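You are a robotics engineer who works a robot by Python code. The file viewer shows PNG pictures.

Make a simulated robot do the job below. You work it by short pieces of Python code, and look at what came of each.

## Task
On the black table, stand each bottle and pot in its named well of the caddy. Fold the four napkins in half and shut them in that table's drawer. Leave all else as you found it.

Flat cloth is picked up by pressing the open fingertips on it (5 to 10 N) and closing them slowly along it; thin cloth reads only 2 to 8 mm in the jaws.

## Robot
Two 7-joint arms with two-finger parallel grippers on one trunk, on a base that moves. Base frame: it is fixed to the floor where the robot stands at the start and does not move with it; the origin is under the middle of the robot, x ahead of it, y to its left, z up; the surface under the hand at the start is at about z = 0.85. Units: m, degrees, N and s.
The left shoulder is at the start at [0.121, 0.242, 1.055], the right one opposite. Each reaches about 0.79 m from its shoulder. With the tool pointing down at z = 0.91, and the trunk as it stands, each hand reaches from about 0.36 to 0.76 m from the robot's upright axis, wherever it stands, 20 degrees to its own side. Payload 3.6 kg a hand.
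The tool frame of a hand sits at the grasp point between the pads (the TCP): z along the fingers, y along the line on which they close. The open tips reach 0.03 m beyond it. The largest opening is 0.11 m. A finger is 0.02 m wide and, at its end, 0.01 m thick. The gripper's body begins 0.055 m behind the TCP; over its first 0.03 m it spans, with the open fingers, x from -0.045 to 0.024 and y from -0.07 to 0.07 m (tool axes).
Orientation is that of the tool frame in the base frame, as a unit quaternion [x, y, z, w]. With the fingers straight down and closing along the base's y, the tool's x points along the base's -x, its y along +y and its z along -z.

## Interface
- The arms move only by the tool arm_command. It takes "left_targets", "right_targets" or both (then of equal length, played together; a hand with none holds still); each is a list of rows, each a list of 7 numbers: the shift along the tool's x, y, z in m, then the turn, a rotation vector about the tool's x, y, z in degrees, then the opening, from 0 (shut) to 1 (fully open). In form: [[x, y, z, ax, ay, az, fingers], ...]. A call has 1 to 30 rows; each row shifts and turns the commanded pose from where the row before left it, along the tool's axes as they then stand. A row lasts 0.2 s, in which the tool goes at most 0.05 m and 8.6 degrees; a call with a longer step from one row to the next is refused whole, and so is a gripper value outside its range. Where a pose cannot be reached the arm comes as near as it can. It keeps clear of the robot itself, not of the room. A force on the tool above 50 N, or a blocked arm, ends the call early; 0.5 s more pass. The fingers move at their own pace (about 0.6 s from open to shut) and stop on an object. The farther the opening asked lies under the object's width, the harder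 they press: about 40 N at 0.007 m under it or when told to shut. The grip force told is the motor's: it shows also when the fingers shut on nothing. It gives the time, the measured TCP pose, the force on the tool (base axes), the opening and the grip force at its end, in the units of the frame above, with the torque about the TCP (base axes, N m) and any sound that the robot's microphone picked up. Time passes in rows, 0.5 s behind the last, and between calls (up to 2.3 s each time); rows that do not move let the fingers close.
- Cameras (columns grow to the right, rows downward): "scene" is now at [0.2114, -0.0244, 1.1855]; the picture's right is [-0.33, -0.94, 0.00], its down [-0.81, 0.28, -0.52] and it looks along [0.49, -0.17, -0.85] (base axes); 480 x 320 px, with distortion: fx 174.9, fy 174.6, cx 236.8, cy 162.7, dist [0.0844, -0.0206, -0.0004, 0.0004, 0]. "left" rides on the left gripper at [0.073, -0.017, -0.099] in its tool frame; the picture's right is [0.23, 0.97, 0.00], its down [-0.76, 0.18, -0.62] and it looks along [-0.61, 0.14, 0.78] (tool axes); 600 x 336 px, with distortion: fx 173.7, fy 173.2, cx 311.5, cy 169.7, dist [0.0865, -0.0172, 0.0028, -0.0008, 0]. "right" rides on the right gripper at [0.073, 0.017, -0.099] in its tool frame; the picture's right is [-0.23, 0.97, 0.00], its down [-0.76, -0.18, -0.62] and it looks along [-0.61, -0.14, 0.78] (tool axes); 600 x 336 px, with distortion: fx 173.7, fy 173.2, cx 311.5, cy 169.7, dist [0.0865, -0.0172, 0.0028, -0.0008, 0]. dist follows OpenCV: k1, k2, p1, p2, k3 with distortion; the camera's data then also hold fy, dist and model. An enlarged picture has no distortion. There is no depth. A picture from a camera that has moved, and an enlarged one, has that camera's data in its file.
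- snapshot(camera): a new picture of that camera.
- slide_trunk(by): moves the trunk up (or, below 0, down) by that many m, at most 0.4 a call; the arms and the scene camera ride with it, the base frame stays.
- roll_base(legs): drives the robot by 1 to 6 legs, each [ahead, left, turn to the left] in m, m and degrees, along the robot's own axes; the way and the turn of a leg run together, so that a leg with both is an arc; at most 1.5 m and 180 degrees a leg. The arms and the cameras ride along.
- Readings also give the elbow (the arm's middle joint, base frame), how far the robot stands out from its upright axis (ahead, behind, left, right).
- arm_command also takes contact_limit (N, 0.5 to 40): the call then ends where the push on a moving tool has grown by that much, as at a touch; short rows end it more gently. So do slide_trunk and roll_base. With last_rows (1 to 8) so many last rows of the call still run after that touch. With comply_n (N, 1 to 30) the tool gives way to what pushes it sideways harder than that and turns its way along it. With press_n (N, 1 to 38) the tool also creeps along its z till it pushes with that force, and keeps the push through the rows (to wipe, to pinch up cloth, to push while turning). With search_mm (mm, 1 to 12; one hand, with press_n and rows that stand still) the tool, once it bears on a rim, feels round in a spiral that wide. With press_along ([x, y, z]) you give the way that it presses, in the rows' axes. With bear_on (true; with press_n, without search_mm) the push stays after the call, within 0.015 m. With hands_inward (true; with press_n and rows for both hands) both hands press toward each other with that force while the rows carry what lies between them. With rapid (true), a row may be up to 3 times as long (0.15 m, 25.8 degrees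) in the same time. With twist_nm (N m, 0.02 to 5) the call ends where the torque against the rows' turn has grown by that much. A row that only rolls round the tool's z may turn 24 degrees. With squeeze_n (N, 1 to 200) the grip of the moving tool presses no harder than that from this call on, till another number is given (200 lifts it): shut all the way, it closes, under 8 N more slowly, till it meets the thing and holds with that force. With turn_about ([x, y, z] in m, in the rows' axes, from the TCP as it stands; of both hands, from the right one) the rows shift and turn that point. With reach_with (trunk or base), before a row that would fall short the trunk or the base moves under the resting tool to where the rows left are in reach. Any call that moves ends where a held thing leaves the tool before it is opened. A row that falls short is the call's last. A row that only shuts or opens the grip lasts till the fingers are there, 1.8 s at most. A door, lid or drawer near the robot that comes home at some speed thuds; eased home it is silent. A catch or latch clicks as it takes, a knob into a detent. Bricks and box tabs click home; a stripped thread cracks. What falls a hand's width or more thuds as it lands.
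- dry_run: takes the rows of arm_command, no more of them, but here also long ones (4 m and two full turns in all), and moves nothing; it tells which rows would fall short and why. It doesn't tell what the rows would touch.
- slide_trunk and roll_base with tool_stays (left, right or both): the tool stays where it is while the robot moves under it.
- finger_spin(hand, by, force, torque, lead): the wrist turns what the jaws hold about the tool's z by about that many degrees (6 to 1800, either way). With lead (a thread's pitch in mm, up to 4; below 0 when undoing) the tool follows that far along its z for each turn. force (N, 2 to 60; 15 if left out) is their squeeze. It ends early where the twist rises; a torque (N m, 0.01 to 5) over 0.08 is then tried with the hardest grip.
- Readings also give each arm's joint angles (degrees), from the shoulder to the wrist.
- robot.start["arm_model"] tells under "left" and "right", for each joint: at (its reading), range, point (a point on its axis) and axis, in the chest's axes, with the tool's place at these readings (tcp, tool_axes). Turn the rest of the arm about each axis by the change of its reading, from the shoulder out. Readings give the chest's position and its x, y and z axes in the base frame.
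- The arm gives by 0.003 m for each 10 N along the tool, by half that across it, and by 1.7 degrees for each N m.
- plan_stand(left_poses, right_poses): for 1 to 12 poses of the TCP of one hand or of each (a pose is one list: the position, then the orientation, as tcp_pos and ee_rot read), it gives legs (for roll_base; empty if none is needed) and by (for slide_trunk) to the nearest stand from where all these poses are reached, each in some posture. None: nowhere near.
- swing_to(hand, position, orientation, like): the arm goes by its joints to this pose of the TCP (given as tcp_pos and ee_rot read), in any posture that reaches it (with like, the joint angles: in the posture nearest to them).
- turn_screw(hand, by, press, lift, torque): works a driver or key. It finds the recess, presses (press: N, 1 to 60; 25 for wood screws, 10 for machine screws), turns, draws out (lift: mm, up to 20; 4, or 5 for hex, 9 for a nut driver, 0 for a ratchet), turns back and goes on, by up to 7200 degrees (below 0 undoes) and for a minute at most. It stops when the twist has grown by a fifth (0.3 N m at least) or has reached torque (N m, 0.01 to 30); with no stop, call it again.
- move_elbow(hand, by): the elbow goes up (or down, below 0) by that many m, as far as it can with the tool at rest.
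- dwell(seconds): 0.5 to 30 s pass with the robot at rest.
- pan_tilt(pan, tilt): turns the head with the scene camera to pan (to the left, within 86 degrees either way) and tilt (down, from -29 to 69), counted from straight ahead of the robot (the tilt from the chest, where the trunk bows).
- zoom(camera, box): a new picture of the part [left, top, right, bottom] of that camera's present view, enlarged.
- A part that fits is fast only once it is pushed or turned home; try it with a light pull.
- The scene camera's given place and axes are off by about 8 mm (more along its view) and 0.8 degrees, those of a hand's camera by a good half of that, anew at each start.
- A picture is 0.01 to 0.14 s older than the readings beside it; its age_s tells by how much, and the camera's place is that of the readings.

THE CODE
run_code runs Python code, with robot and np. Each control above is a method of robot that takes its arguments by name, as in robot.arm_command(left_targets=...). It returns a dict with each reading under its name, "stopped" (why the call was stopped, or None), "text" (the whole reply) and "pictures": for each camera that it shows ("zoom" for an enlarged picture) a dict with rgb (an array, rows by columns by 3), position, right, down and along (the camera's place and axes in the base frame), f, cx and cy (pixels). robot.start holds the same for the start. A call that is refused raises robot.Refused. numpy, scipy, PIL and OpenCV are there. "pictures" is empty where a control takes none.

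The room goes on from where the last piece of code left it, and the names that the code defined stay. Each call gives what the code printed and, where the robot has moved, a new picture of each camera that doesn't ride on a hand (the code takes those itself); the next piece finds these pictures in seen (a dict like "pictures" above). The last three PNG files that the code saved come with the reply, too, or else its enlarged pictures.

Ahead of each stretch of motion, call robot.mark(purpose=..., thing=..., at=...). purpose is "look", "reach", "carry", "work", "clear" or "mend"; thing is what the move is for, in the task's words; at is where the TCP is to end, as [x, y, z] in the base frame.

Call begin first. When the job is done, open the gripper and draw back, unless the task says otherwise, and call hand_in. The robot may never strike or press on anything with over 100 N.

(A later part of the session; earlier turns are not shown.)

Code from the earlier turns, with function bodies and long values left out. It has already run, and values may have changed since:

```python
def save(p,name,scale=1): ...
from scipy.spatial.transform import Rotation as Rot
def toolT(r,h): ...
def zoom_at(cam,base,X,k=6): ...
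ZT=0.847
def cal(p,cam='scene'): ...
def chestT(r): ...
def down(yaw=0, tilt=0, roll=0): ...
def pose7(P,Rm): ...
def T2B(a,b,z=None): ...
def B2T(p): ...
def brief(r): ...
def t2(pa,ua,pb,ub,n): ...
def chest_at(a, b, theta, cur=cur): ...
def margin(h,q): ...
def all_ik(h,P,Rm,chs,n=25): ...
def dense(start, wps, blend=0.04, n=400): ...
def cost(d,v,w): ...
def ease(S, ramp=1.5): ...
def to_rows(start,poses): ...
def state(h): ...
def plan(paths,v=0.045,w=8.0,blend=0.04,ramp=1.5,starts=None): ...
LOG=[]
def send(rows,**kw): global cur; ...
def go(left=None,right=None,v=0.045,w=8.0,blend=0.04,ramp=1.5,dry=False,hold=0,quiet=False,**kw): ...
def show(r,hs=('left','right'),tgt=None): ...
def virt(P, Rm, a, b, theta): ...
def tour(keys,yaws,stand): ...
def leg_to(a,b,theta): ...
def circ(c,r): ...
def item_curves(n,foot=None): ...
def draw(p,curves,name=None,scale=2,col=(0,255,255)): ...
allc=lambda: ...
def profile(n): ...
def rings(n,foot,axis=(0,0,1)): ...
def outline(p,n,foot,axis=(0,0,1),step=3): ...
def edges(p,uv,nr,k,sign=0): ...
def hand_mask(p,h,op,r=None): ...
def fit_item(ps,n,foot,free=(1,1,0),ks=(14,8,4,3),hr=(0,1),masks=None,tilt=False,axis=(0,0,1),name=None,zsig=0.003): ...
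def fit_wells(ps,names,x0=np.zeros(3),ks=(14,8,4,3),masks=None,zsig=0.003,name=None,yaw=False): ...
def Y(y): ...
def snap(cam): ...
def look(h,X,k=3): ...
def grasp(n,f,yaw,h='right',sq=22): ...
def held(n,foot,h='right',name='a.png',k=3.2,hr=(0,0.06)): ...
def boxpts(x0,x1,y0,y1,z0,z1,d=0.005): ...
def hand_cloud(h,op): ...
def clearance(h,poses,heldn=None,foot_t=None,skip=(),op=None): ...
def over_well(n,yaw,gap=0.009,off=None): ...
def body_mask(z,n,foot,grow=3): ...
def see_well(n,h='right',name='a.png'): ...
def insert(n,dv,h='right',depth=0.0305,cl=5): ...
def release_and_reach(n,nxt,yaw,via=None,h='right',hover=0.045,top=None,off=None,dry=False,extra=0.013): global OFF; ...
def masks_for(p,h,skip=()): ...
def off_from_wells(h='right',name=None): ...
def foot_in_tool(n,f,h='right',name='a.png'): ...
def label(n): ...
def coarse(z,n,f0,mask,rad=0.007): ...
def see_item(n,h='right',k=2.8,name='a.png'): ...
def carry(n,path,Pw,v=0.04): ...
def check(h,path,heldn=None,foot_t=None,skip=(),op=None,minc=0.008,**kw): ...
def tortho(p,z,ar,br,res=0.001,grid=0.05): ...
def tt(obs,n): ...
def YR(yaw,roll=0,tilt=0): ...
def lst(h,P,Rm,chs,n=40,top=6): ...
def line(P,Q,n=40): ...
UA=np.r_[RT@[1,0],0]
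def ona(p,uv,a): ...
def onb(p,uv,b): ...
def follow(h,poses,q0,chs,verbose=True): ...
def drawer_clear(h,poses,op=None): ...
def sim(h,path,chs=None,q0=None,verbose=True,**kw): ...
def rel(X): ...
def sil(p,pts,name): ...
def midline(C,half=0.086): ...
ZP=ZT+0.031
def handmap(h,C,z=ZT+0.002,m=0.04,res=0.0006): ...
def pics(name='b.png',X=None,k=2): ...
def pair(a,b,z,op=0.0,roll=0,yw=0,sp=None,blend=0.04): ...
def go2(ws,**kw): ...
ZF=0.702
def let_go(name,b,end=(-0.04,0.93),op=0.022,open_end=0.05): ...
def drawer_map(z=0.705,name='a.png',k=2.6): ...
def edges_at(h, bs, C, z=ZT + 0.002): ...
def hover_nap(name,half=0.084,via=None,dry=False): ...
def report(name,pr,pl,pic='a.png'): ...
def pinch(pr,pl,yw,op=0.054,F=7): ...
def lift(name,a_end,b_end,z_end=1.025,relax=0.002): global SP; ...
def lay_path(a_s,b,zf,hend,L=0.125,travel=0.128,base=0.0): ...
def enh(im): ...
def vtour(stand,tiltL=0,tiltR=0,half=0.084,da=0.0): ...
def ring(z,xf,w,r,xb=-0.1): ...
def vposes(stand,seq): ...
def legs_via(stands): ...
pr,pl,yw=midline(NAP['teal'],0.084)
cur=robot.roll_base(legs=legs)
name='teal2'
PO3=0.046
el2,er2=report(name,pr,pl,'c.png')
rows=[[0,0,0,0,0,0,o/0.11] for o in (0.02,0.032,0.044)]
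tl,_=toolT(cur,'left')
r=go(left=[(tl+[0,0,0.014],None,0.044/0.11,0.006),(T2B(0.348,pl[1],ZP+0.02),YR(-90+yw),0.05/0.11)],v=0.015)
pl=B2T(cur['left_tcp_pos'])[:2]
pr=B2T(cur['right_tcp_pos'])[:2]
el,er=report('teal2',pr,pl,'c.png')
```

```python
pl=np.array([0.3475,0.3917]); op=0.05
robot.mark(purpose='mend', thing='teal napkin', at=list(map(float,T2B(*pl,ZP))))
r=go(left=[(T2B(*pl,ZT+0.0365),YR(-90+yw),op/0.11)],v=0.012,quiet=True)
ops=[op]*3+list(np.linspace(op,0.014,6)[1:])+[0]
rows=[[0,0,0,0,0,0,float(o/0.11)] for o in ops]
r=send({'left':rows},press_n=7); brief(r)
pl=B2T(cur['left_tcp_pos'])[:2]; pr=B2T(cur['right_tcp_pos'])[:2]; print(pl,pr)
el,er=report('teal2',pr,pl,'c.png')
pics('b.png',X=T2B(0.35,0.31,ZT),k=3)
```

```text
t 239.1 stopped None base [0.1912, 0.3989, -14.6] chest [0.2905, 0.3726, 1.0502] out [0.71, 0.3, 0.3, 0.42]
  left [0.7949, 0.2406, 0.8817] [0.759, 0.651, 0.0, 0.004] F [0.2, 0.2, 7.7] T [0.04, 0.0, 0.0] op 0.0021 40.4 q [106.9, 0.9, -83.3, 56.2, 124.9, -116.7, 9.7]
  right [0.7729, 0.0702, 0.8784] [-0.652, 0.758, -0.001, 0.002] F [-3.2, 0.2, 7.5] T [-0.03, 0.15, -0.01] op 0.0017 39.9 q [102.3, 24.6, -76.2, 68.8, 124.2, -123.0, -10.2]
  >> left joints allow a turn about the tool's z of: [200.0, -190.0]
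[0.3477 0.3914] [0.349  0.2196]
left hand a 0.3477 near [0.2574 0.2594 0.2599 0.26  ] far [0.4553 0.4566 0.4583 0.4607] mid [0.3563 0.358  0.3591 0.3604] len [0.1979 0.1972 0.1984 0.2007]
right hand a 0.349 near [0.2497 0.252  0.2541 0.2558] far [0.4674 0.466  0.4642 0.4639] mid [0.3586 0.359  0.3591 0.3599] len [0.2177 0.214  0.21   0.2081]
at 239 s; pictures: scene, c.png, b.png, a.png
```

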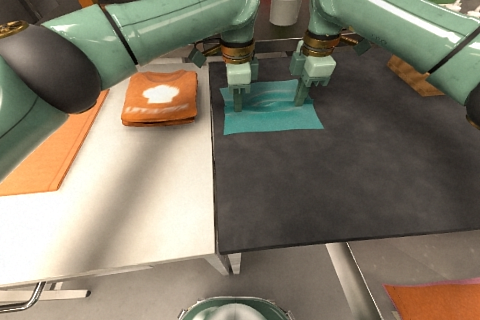

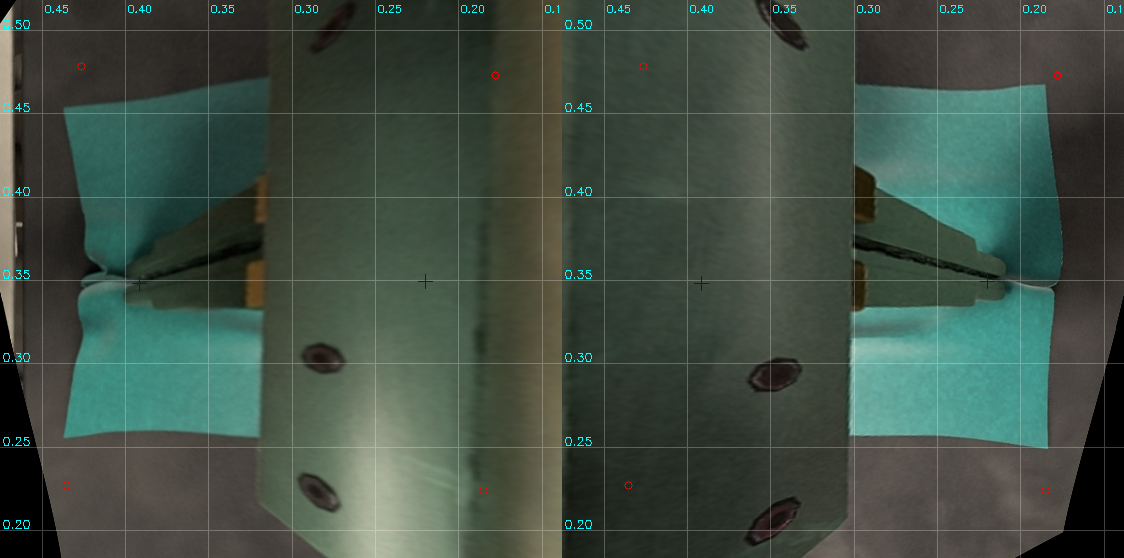

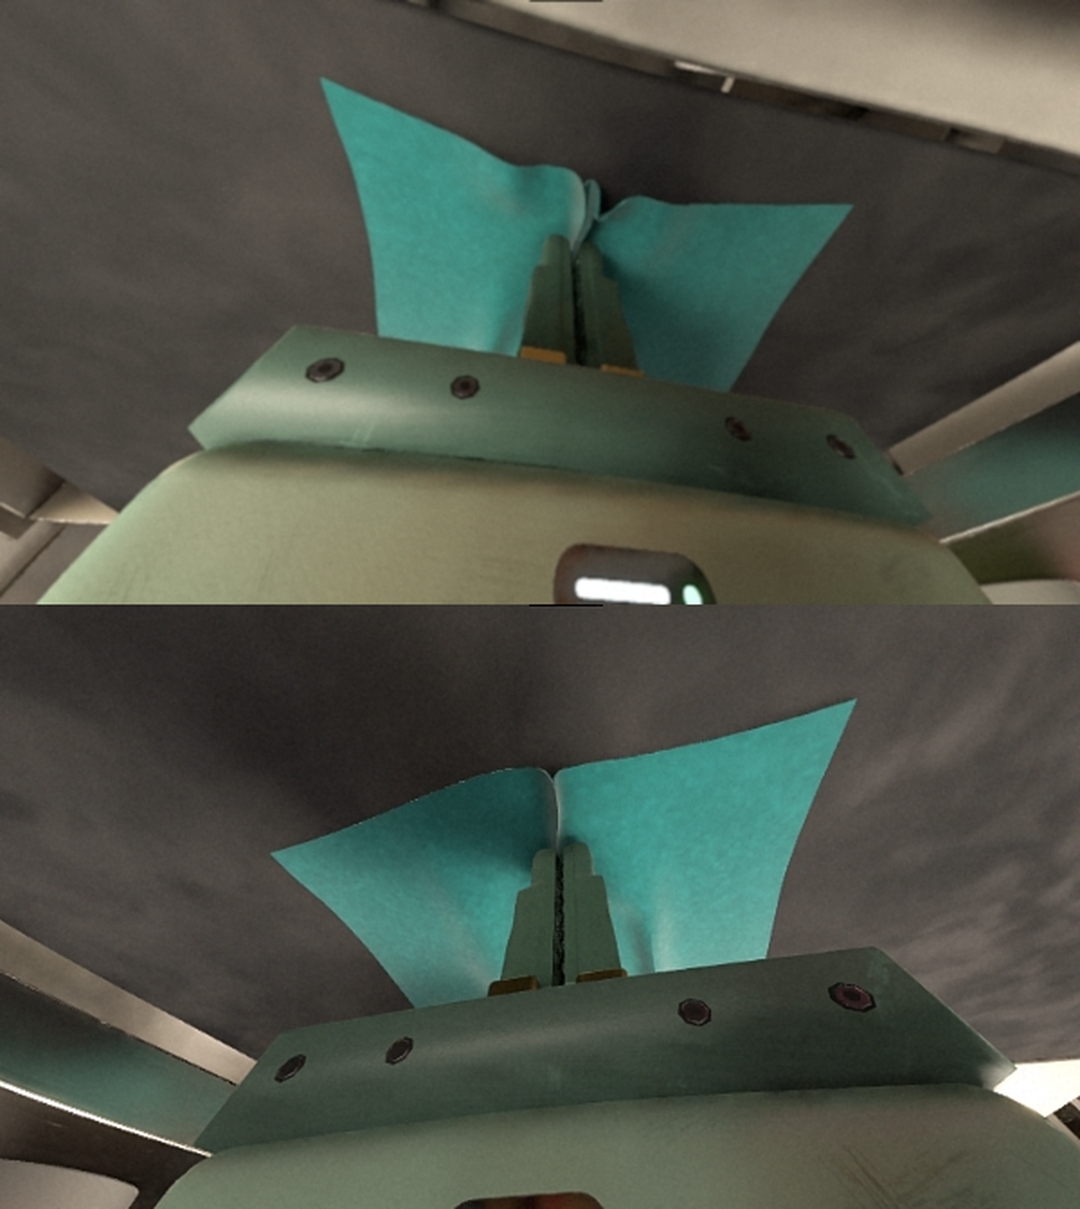

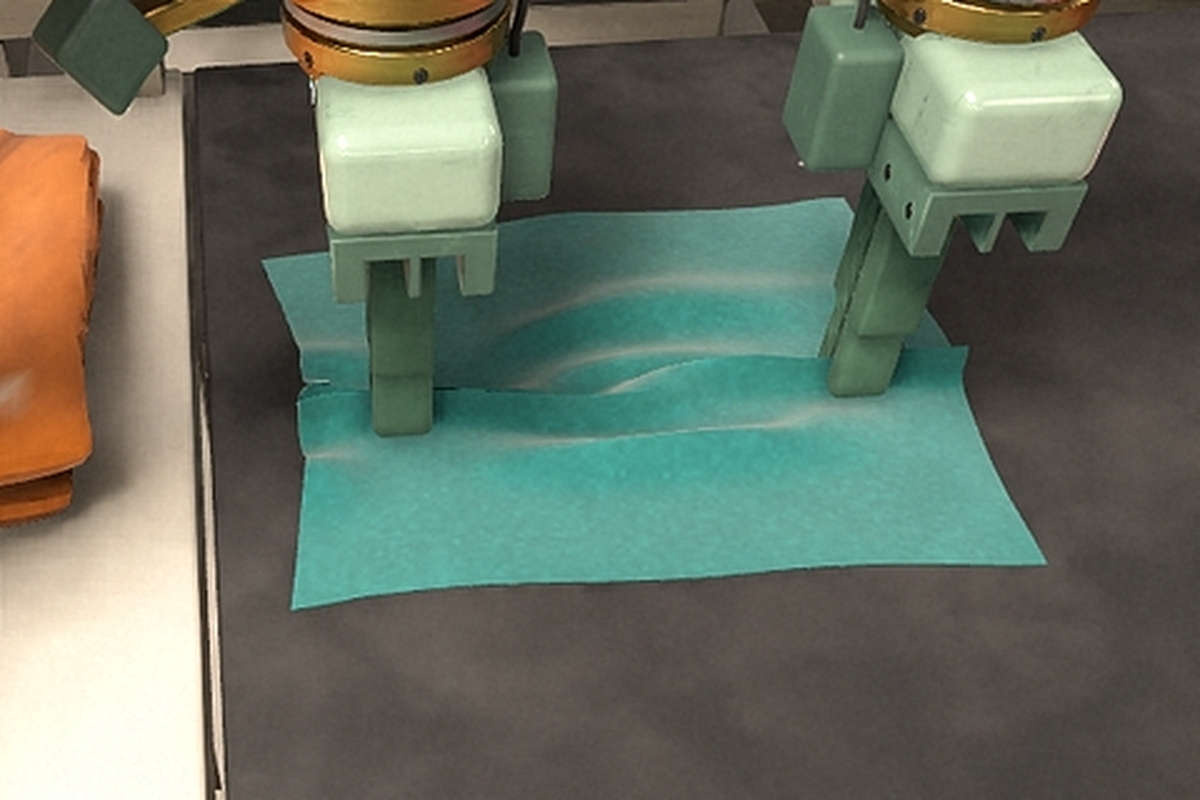

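```python
tl,Rl=toolT(cur,'left'); tr,Rr=toolT(cur,'right'); SP=float(np.linalg.norm((tl-tr)[:2]))-0.002; c=B2T((tl+tr)/2); print(SP,c)
a_end,b_end=0.205,0.37; z_end=1.025
w0=((tl+[0,0,0.003],None,0.0,0),(tr+[0,0,0.003],None,0.0,0)); w1=((tl+[0,0,0.085]-0.006*UA,None,0.0),(tr+[0,0,0.087]-0.006*UA,None,0.0))
ws=[w0,w1,pair(c[0]-0.04,c[1],z_end+0.003),pair(a_end,b_end,z_end)]
go2(ws,v=0.022,ramp=2.5,dry=True)
print(legs_via([(-0.53,0.45,0),(-0.531,0.010,0)]))
```

```text
0.1698143183788825 [0.3484 0.3055]
15 rows: every row is in reach
[[-0.2568273060082046, -0.03160983107138774, 6.8], [-0.0010000000000000286, -0.4400000000000001, 0.0]]
at 239 s; pictures: scene
```

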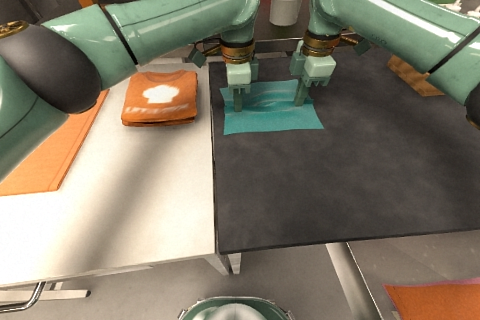

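```python
a_end,b_end=0.196,0.40; z_end=1.03
ws=[w0,w1,pair(c[0]-0.04,c[1],z_end+0.003,yw=-1.5),pair(a_end,b_end,z_end,yw=-6.8)]
d=go2(ws,v=0.022,ramp=2.5,dry=True)
if 'every row is in reach' in d['text']:
    robot.mark(purpose='work', thing='teal napkin', at=list(map(float,ws[-1][1][0])))
    starts,out=plan({'left':[w[0] for w in ws],'right':[w[1] for w in ws]},v=0.022,ramp=2.5)
    rows={h:[[0,0,0,0,0,0,0.0]]+to_rows(starts[h],out[h]) for h in out}
    r=send(rows); show(r,['left','right'],{h:out[h][-1] for h in out})
    pics('b.png',X=T2B(a_end,b_end,0.95),k=2)
```

```text
17 rows: every row is in reach
t 243.7 stopped None chest [0.2918, 0.372, 1.0502]
  left [0.6681 0.3512 1.028 ] tab [0.2071 0.4838] err mm [ 0.9 -0.7 -2. ] deg [0.18 0.14 0.31] F [0.0, 0.1, -0.9] T [-0.02, 0.0, 0.01] op 0.0021 40.5 q [ 129.   25.  -84.  101.  157. -125.   34.]
  right [0.6256 0.1863 1.0265] tab [0.1873 0.3146] err mm [ 1.2 -1.2 -3.5] deg [ 0.04  0.32 -0.1 ] F [0.5, 0.1, -0.4] T [-0.02, 0.06, 0.03] op 0.0017 40.4 q [ 130.   29.  -86.  104.  157. -123.   30.]
  >> left joints allow a turn about the tool's z of: [220.0, -170.0]
  >> right joints allow a turn about the tool's z of: [170.0, -220.0]
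at 244 s; pictures: scene, b.png, a.png
```

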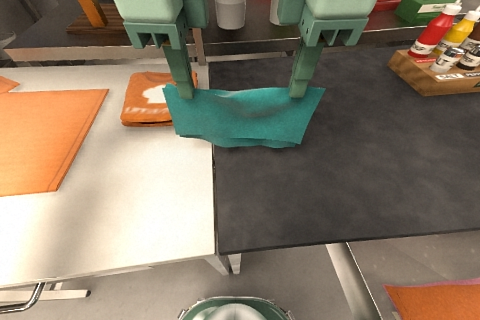

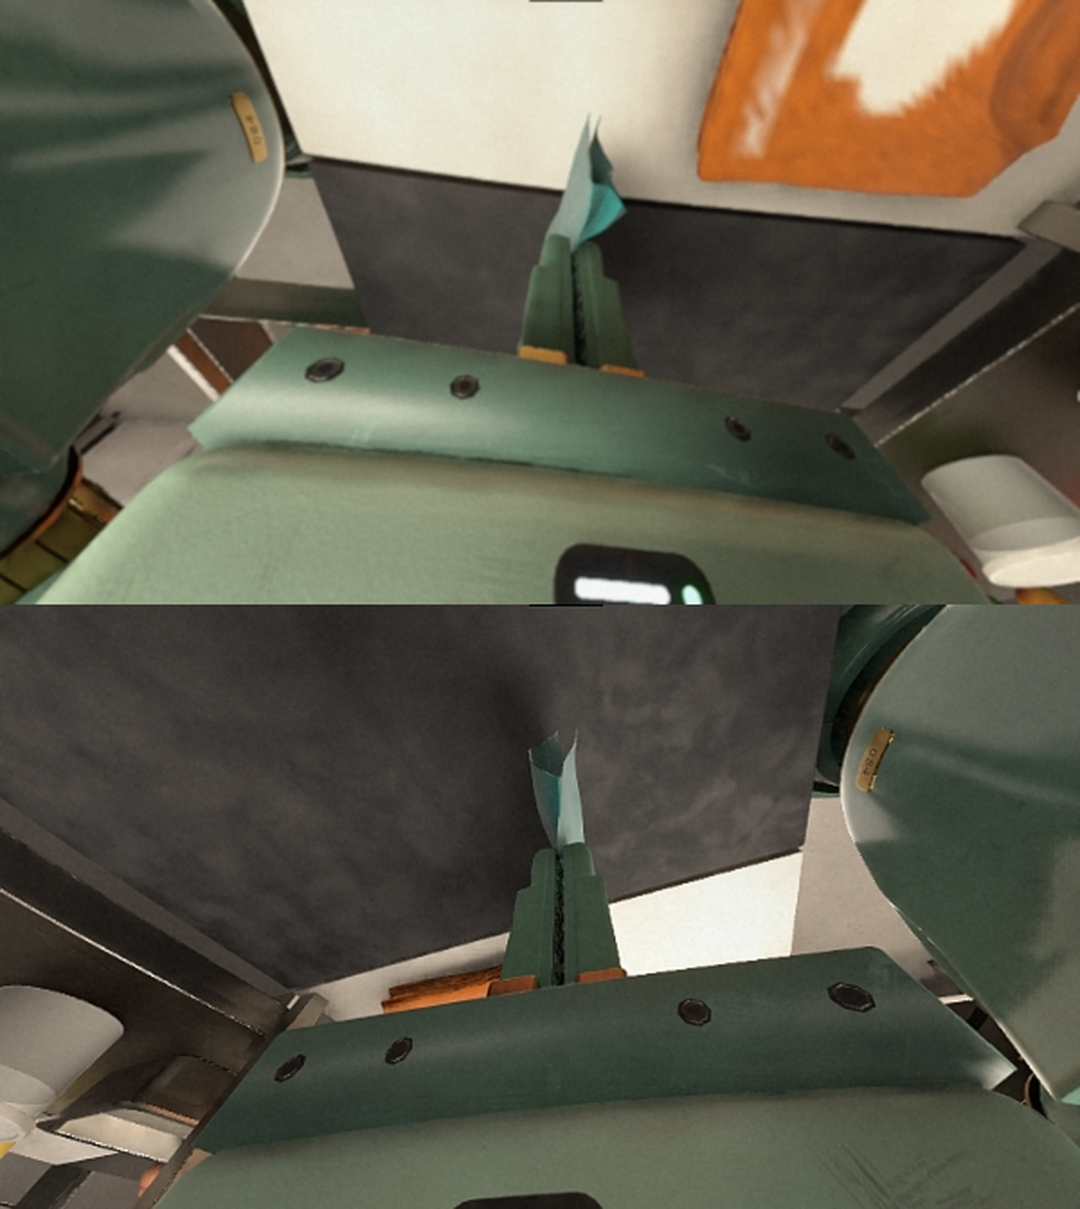

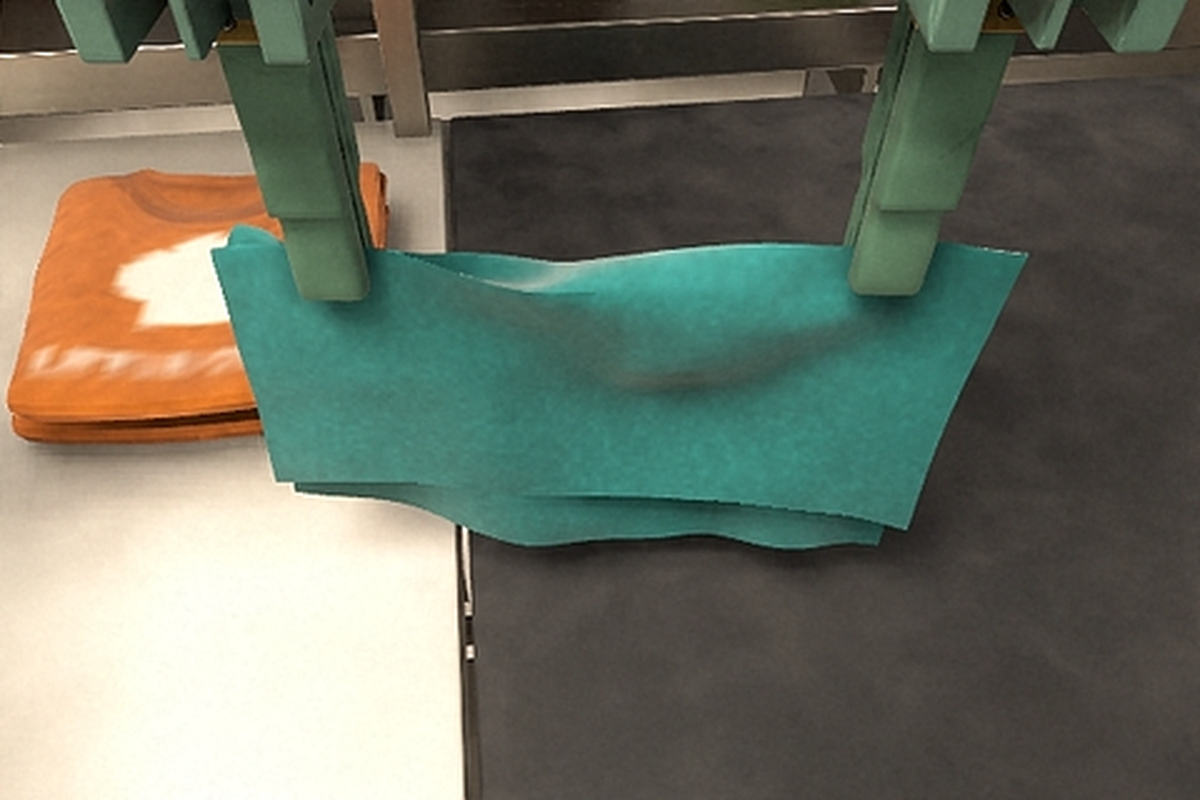

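```python
robot.mark(purpose='carry', thing='teal napkin', at=list(map(float,T2B(-0.182,0.010-SP/2,ZF+0.057))))
cur=robot.roll_base(legs=legs_via([(-0.53,0.44,0),(-0.531,0.010,0)])); brief(cur)
print(B2T(np.array(cur['robot x, y, heading'][:2]+[0])), B2T(cur['left_tcp_pos']), B2T(cur['right_tcp_pos']))
Z=drawer_map(0.712)
```

```text
t 248.1 stopped None base [-0.1295, -0.0129, -8.1] chest [-0.024, -0.0328, 1.0505] out [0.54, 0.31, 0.4, 0.43]
  left [0.3524, -0.0119, 1.028] [0.754, 0.657, 0.0, -0.002] F [-0.1, 0.1, -0.6] T [-0.02, -0.02, 0.0] op 0.0021 40.1 q [128.6, 24.6, -83.9, 101.2, 156.6, -125.4, 34.1]
  right [0.3283, -0.1805, 1.0267] [-0.654, 0.756, 0.001, -0.002] F [0.4, 0.0, -0.2] T [0.02, 0.04, 0.0] op 0.0017 39.7 q [130.5, 28.7, -86.5, 103.5, 156.6, -123.2, 30.4]
[-0.5337  0.0148] [-0.0564  0.0812] [-0.0574 -0.0891]
at 248 s; pictures: scene, a.png
```

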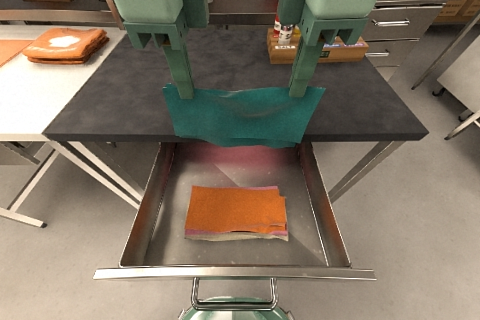

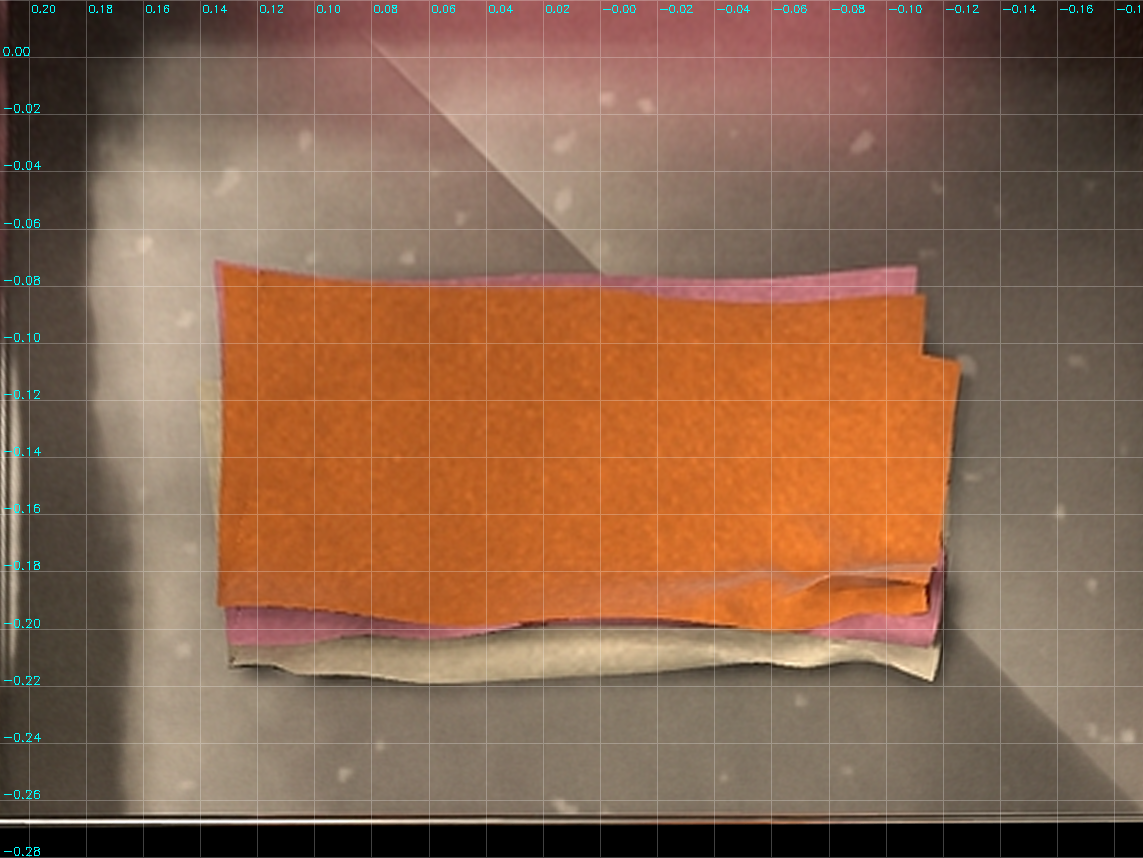

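```python
ws=lay_path(-0.060,0.010,ZF,0.025,L=0.115,travel=0.120,base=0.008)
for w in ws: print(B2T(w[0][0]),w[0][0][2])
d=go2(ws,v=0.02,ramp=2.5,dry=True)
starts,out=plan({'left':[w[0] for w in ws],'right':[w[1] for w in ws]},v=0.02,ramp=2.5)
for h in out: print(h,drawer_clear(h,out[h],op=0.002))
```

```text
[-0.06    0.0949] 0.867
[-0.09    0.0949] 0.84
[-0.138   0.0949] 0.801
[-0.162   0.0949] 0.768
[-0.18    0.0949] 0.757
19 rows: every row is in reach
left {'front': (0.0367, 18), 'left': (0.0453, 18), 'right': (0.2447, 18), 'top': (0.0481, 8), 'handle': (0.0624, 18)}
right {'front': (0.0367, 18), 'left': (0.2447, 18), 'right': (0.0453, 18), 'top': (0.0482, 8), 'handle': (0.0624, 18)}
at 248 s; pictures: scene
```

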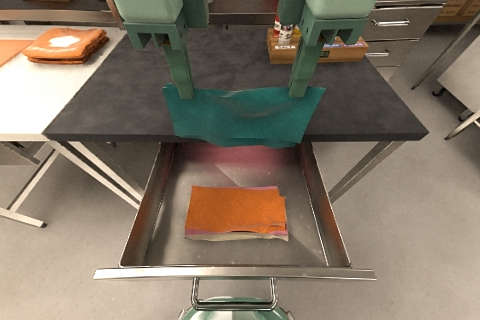

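```python
robot.mark(purpose='carry', thing='teal napkin', at=list(map(float,ws[-1][1][0])))
r=go2(ws,v=0.02,ramp=2.5)
pics('b.png',X=T2B(-0.14,0.01,0.72),k=2.6)
```

```text
t 252.6 stopped None chest [-0.0239, -0.0327, 1.0504]
  left [0.2319 0.0189 0.7568] tab [-0.18    0.0954] err mm [ 0.1  0.4 -0.2] deg [ 0.17  0.15 -0.07] F [0.0, 0.1, -0.3] T [-0.01, -0.01, 0.0] op 0.0021 39.8 q [  90.   30.  -96.  133.  105. -110.   50.]
  right [ 0.2091 -0.1494  0.7565] tab [-0.1798 -0.0745] err mm [ 0.3  0.4 -0.5] deg [ 0.27  0.39 -0.07] F [0.4, -0.2, 0.1] T [0.04, 0.04, 0.0] op 0.0017 39.9 q [  93.   29.  -99.  133.  104. -105.   48.]
  >> left joints allow a turn about the tool's z of: [240.0, -120.0]
  >> right joints allow a turn about the tool's z of: [120.0, -230.0]
at 253 s; pictures: scene, b.png, a.png
```

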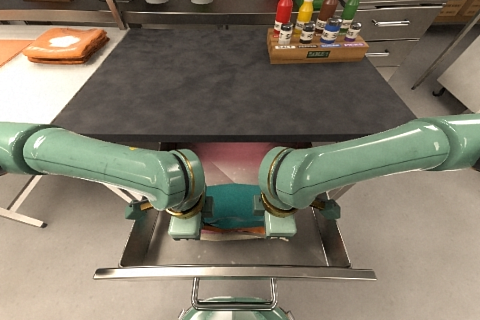

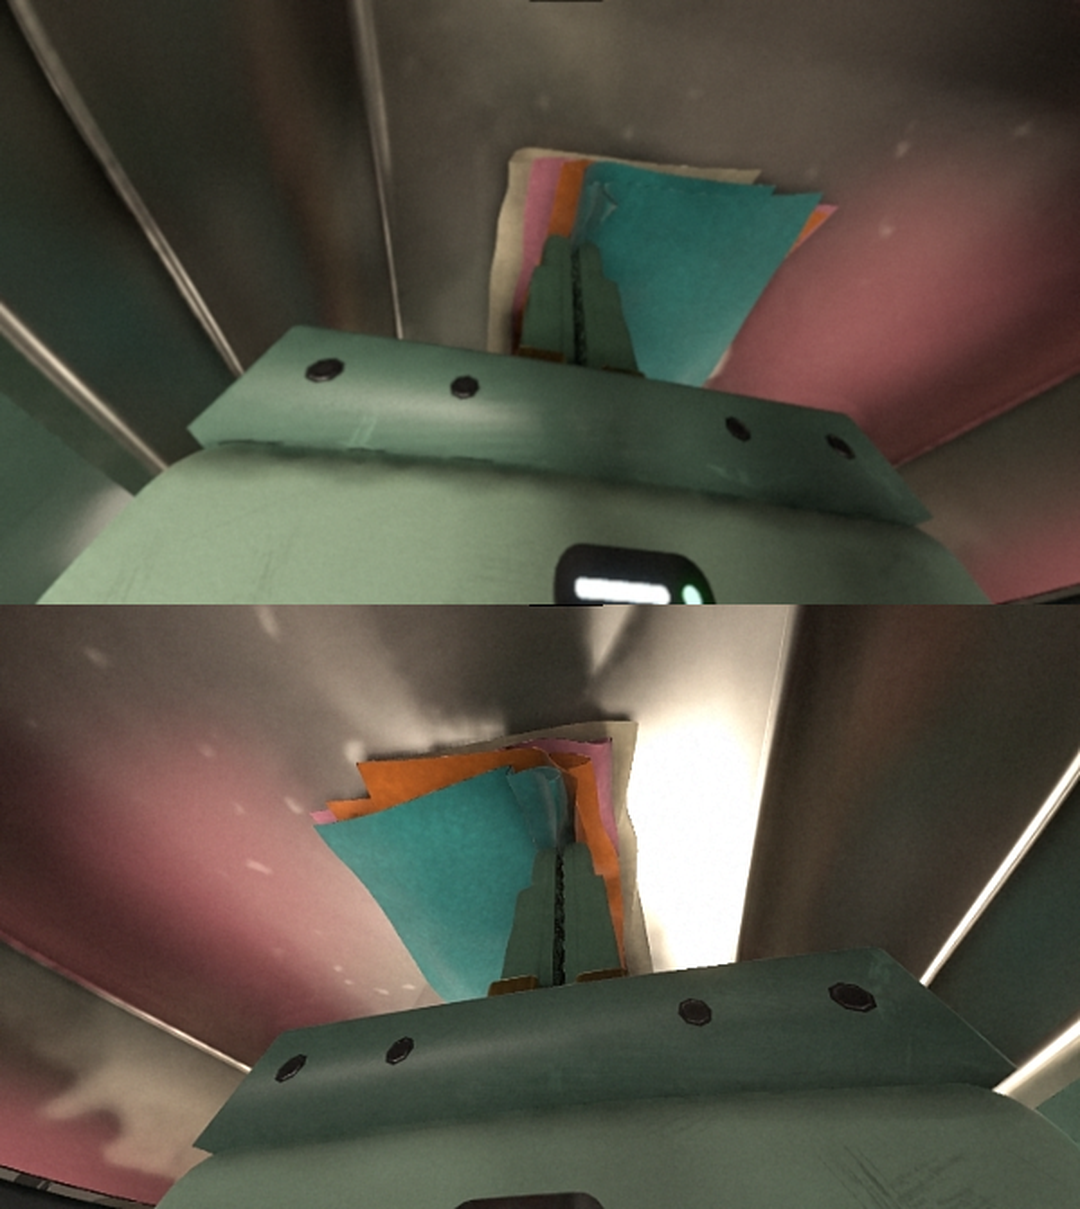

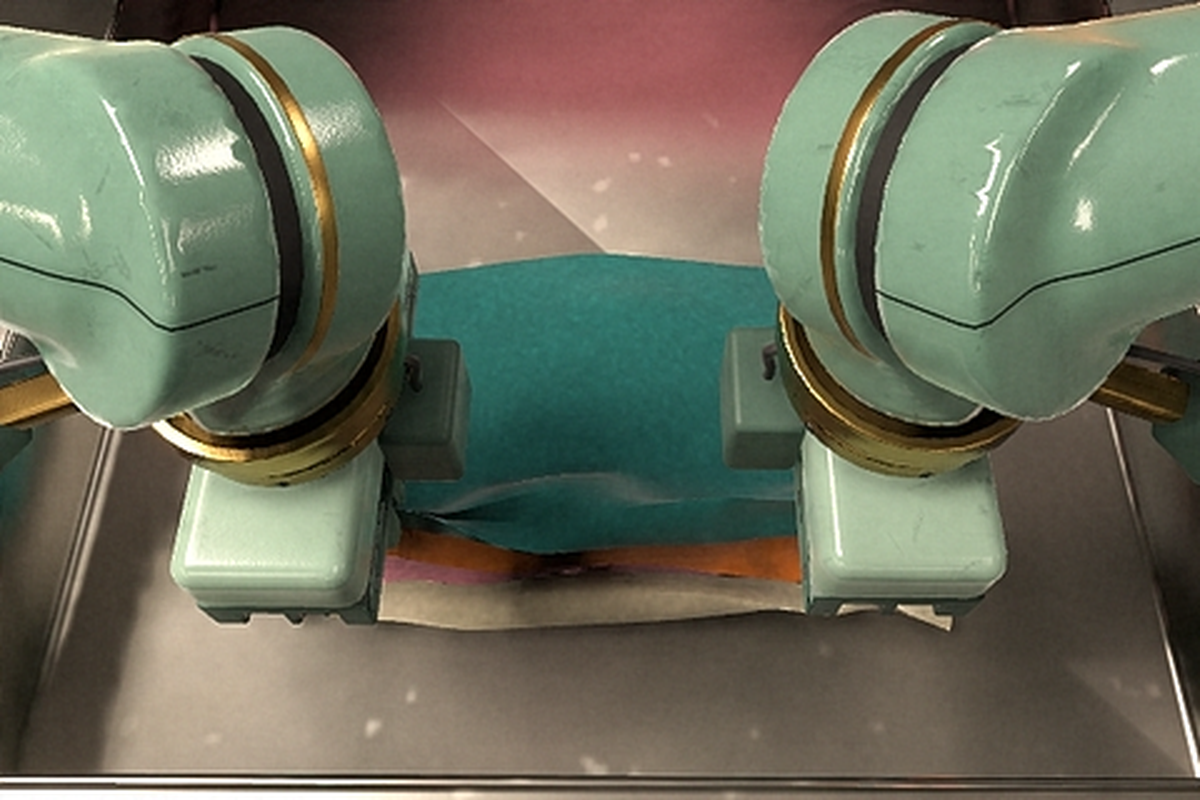

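```python
seenz=set()
for r_ in LOG:
    z=round(r_['chest position'][2],2)
    if z in seenz: continue
    seenz.add(z)
    x0,y0,h0=r_['robot x, y, heading']; c_=np.array(r_['chest position'])-[x0,y0,0]; Rz=Rot.from_euler('z',-h0,degrees=True).as_matrix()
    print(r_['clock'],(Rz@c_).round(3),(Rz@np.array(r_['chest axes'][0])).round(3),r_['stands out'],r_['trunk travel left (down, up)'])
import json; print(json.dumps(robot.start['arm_model']['right'])[:2500])
```

```text
10.1 [0.053 0.    1.191] [ 0.989  0.005 -0.144] [0.57, 0.32, 0.39, 0.52] [-0.304, 0.459]
133.9 [ 0.11  -0.001  1.05 ] [ 0.955 -0.    -0.297] [0.74, 0.31, 0.33, 0.3] [-0.164, 0.599]
{"at": [-3.54, 123.58, 23.95, 116.94, 145.9, -91.95, 64.15], "range": [[-66.0, 170.0], [-23.0, 147.0], [-147.0, 147.0], [2.0, 144.0], [-164.0, 164.0], [-164.0, 164.0], [-172.0, 172.0]], "point": [[0.0192, -0.1735, 0.0001], [0.0192, -0.2416, 0.0001], [0.0224, -0.3195, 0.0518], [0.057, -0.4949, 0.1807], [0.1454, -0.4604, 0.1988], [0.3053, -0.3473, 0.199], [0.3207, -0.3475, 0.1462]], "axis": [[0.0, -1.0, 0.0001], [-0.9981, 0.0, 0.0611], [0.0338, -0.833, 0.5522], [-0.3587, 0.5056, 0.7847], [0.8163, 0.5776, 0.001], [0.8853, -0.3848, -0.2611], [0.2798, -0.0047, -0.9601]], "slides": [false, false, false, false, false, false, false], "tcp": [0.3584, -0.3482, 0.0166], "tool_axes": [[-0.96, 0.0062, -0.2798], [0.0073, 1.0, -0.0028], [0.2798, -0.0047, -0.9601]]}
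at 253 s; pictures: none, as the robot has not moved
```

```python
b0=0.010; z=ZF+0.03+0.025; o=0.022/0.11
wsA=[pair(-0.190,b0,z-0.001)]
wsB=[pair(-0.200,b0,z+0.014,o,blend=0.008),pair(-0.192,b0,z+0.045,o,blend=0.02),pair(-0.15,b0,0.86,o,blend=0.04),
     ((T2B(-0.08,0.26,0.93),YR(-90),0.5),(T2B(-0.12,-0.18,0.895),YR(90),0.0))]
d=go2(wsA+wsB,v=0.035,ramp=2.5,dry=True)
starts,out=plan({'left':[w[0] for w in wsA+wsB],'right':[w[1] for w in wsA+wsB]},v=0.02,ramp=2.5)
for h in out:
    print(h,drawer_clear(h,out[h],op=0.022)); q=follow(h,out[h],cur[h+'_joint angles'],chestT(cur),True)
```

```text
12 rows: every row is in reach
left {'front': (0.0235, 1), 'left': (0.0449, 0), 'right': (0.2448, 0), 'top': (0.0793, 18), 'handle': (0.0548, 1)}
[-0.184  0.095] 0.757 [  90.   30.  -96.  134.  104. -110.   50.] 0.0 0.0
[-0.193  0.095] 0.761 [  91.   29.  -97.  136.  105. -110.   53.] 0.0 0.0
[-0.198  0.095] 0.778 [  93.   29.  -96.  138.  108. -110.   55.] 0.0 0.0
[-0.193  0.095] 0.796 [  97.   29.  -94.  138.  113. -110.   55.] 0.0 0.0
[-0.184  0.095] 0.813 [  99.   29.  -92.  137.  116. -111.   54.] 0.0 0.0
[-0.173  0.095] 0.829 [ 102.   30.  -91.  135.  120. -111.   52.] 0.0 0.0
[-0.161  0.097] 0.844 [ 104.   31.  -89.  134.  124. -111.   50.] 0.0 0.0
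[-0.151  0.105] 0.858 [ 106.   32.  -88.  133.  127. -112.   47.] 0.0 0.0
[-0.141  0.117] 0.868 [ 107.   35.  -87.  132.  129. -113.   44.] 0.0 0.0
[-0.134  0.133] 0.876 [ 108.   39.  -86.  132.  131. -114.   41.] 0.0 0.0
[-0.127  0.149] 0.883 [ 108.   42.  -85.  132.  133. -115.   38.] 0.0 0.0
[-0.12   0.166] 0.89 [ 109.   45.  -84.  131.  134. -116.   36.] 0.0 0.0
[-0.113  0.182] 0.897 [ 109.   48.  -83.  131.  136. -117.   33.] 0.0 0.0
[-0.106  0.199] 0.904 [ 110.   51.  -82.  130.  138. -119.   30.] 0.0 0.0
[-0.099  0.215] 0.911 [ 110.   54.  -82.  128.  139. -120.   27.] 0.0 0.0
[-0.092  0.231] 0.918 [ 111.   56.  -81.  127.  141. -122.   24.] 0.0 0.0
[-0.086  0.247] 0.924 [ 111.   58.  -81.  125.  142. -123.   21.] 0.0 0.0
[-0.081  0.257] 0.929 [ 112.   59.  -80.  124.  143. -124.   19.] 0.0 0.0
[-0.08  0.26] 0.93 [ 112.   60.  -80.  124.  143. -125.   19.] 0.0 0.0
right {'front': (0.0235, 1), 'left': (0.2445, 0), 'right': (0.0444, 0), 'top': (0.1005, 18), 'handle': (0.0548, 1)}
[-0.184 -0.075] 0.756 [  93.   29.  -99.  133.  104. -105.   49.] 0.0 0.0
[-0.193 -0.075] 0.761 [  94.   28. -100.  135.  104. -106.   52.] 0.0 0.0
[-0.198 -0.075] 0.778 [  97.   28.  -99.  137.  107. -106.   54.] 0.0 0.0
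[-0.193 -0.075] 0.796 [ 100.   28.  -97.  137.  111. -106.   53.] 0.0 0.0
[-0.184 -0.075] 0.813 [ 102.   29.  -95.  136.  115. -106.   52.] 0.0 0.0
[-0.173 -0.075] 0.829 [ 105.   29.  -94.  135.  119. -107.   50.] 0.0 0.0
[-0.162 -0.077] 0.844 [ 107.   30.  -92.  133.  122. -107.   47.] 0.0 0.0
[-0.152 -0.085] 0.857 [ 109.   32.  -91.  132.  125. -108.   45.] 0.0 0.0
[-0.147 -0.092] 0.863 [ 109.   33.  -90.  132.  127. -109.   43.] 0.0 0.0
[-0.143 -0.1  ] 0.868 [ 110.   35.  -90.  132.  128. -109.   42.] 0.0002 0.0
[-0.14 -0.11] 0.872 [ 110.   37.  -89.  132.  129. -110.   40.] 0.0 0.0
[-0.137 -0.12 ] 0.875 [ 110.   39.  -89.  133.  130. -110.   39.] 0.0 0.0
[-0.134 -0.13 ] 0.878 [ 111.   42.  -89.  133.  131. -111.   37.] 0.0 0.0
[-0.131 -0.141] 0.882 [ 111.   44.  -88.  133.  131. -112.   35.] 0.0 0.0
[-0.128 -0.151] 0.885 [ 111.   46.  -88.  133.  132. -112.   34.] 0.0 0.0
[-0.125 -0.162] 0.889 [ 112.   48.  -87.  133.  133. -113.   32.] 0.0 0.0
[-0.122 -0.172] 0.892 [ 112.   50.  -87.  133.  134. -114.   30.] 0.0 0.0
[-0.121 -0.178] 0.894 [ 112.   51.  -87.  132.  135. -114.   29.] 0.0001 0.0
[-0.12 -0.18] 0.895 [ 112.   51.  -87.  132.  135. -114.   29.] 0.0 0.0
at 253 s; pictures: scene
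```

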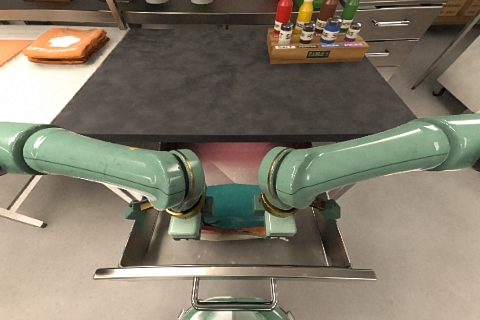

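```python
wsB[-1]=((T2B(-0.08,0.26,0.93),YR(-90),0.5),(T2B(-0.12,-0.18,0.895),YR(90),o))
robot.mark(purpose='carry', thing='teal napkin', at=list(map(float,wsA[-1][1][0])))
starts,out=plan({'left':[w[0] for w in wsA],'right':[w[1] for w in wsA]},v=0.006,ramp=1.0)
rows={h:to_rows(starts[h],out[h]) for h in out}; print(len(rows['left']))
r=send(rows)
robot.mark(purpose='clear', thing='teal napkin', at=list(map(float,wsB[-1][1][0])))
rows=[[0,0,0,0,0,0,o]]; r=send({'left':rows,'right':rows})
r=go2(wsB,v=0.03,ramp=2.5)
Z=drawer_map(0.716)
```

```text
3
t 257.9 stopped None chest [-0.0242, -0.0327, 1.0511]
  left [0.3532 0.1682 0.9296] tab [-0.0801  0.2597] err mm [-0.1 -0.3 -0.4] deg [-0.06  0.25  0.1 ] F [-0.1, 0.1, -0.7] T [-0.03, -0.01, -0.01] op 0.054 0.1 q [ 113.   60.  -81.  124.  143. -124.   18.]
  right [ 0.2539 -0.2631  0.8936] tab [-0.1199 -0.1811] err mm [-0.1 -1.1 -1.4] deg [0.26 0.23 0.26] F [0.3, -0.1, -0.1] T [0.02, 0.04, 0.0] op 0.0216 0.0 q [ 112.   52.  -87.  132.  134. -114.   28.]
  >> left joints allow a turn about the tool's z of: [220.0, -180.0]
  >> right joints allow a turn about the tool's z of: [180.0, -230.0]
at 258 s; pictures: scene, a.png
```

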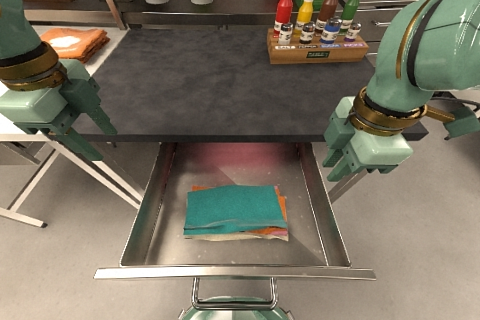

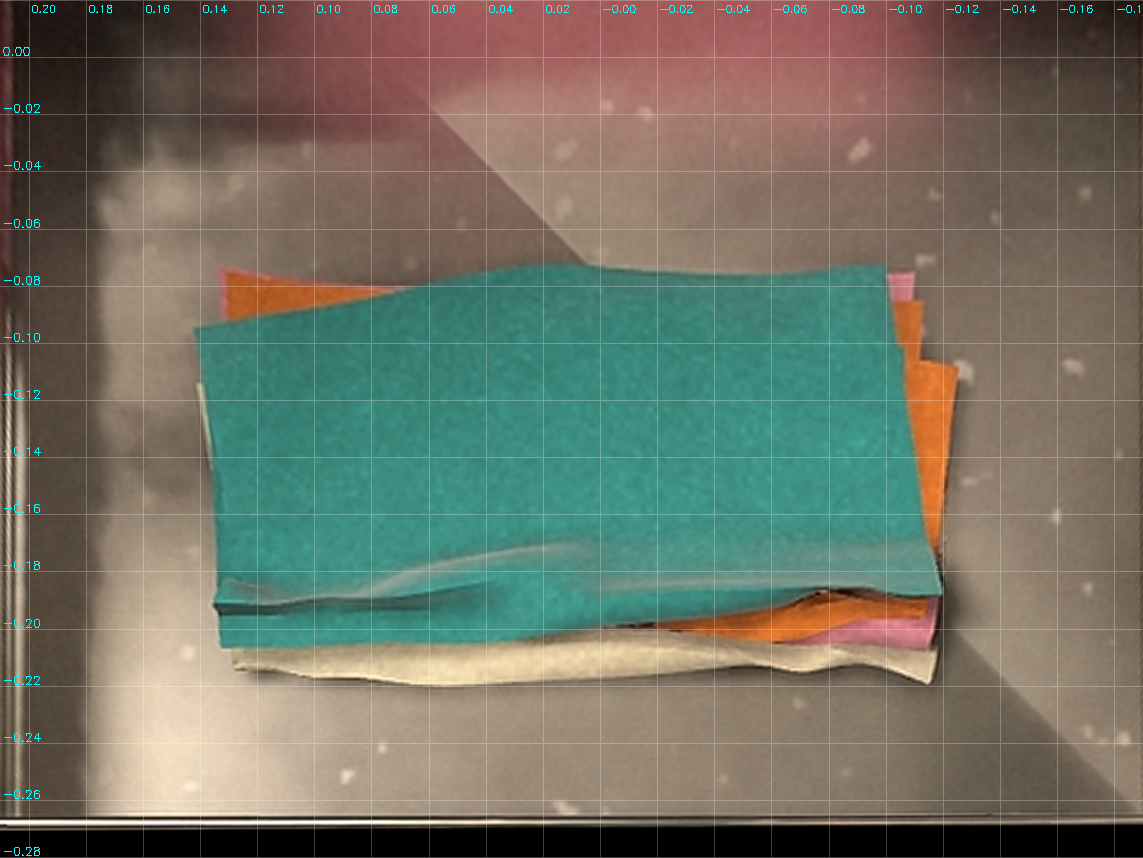

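```python
Rb=snap('right'); Lb=snap('left')
save(np.vstack([Lb['rgb'],Rb['rgb']]),'b.png',1.8)
Zs=zoom_at('scene',cal(snap('scene')),T2B(-0.14,0.01,0.72),4); save(Zs,'a.png',2.5)
try:
    Zr=zoom_at('right',Rb,T2B(-0.15,-0.05,0.72),4); save(Zr,'c.png',2)
except Exception as e: print(e)
```

```text
at 258 s; pictures: b.png, a.png, c.png
```

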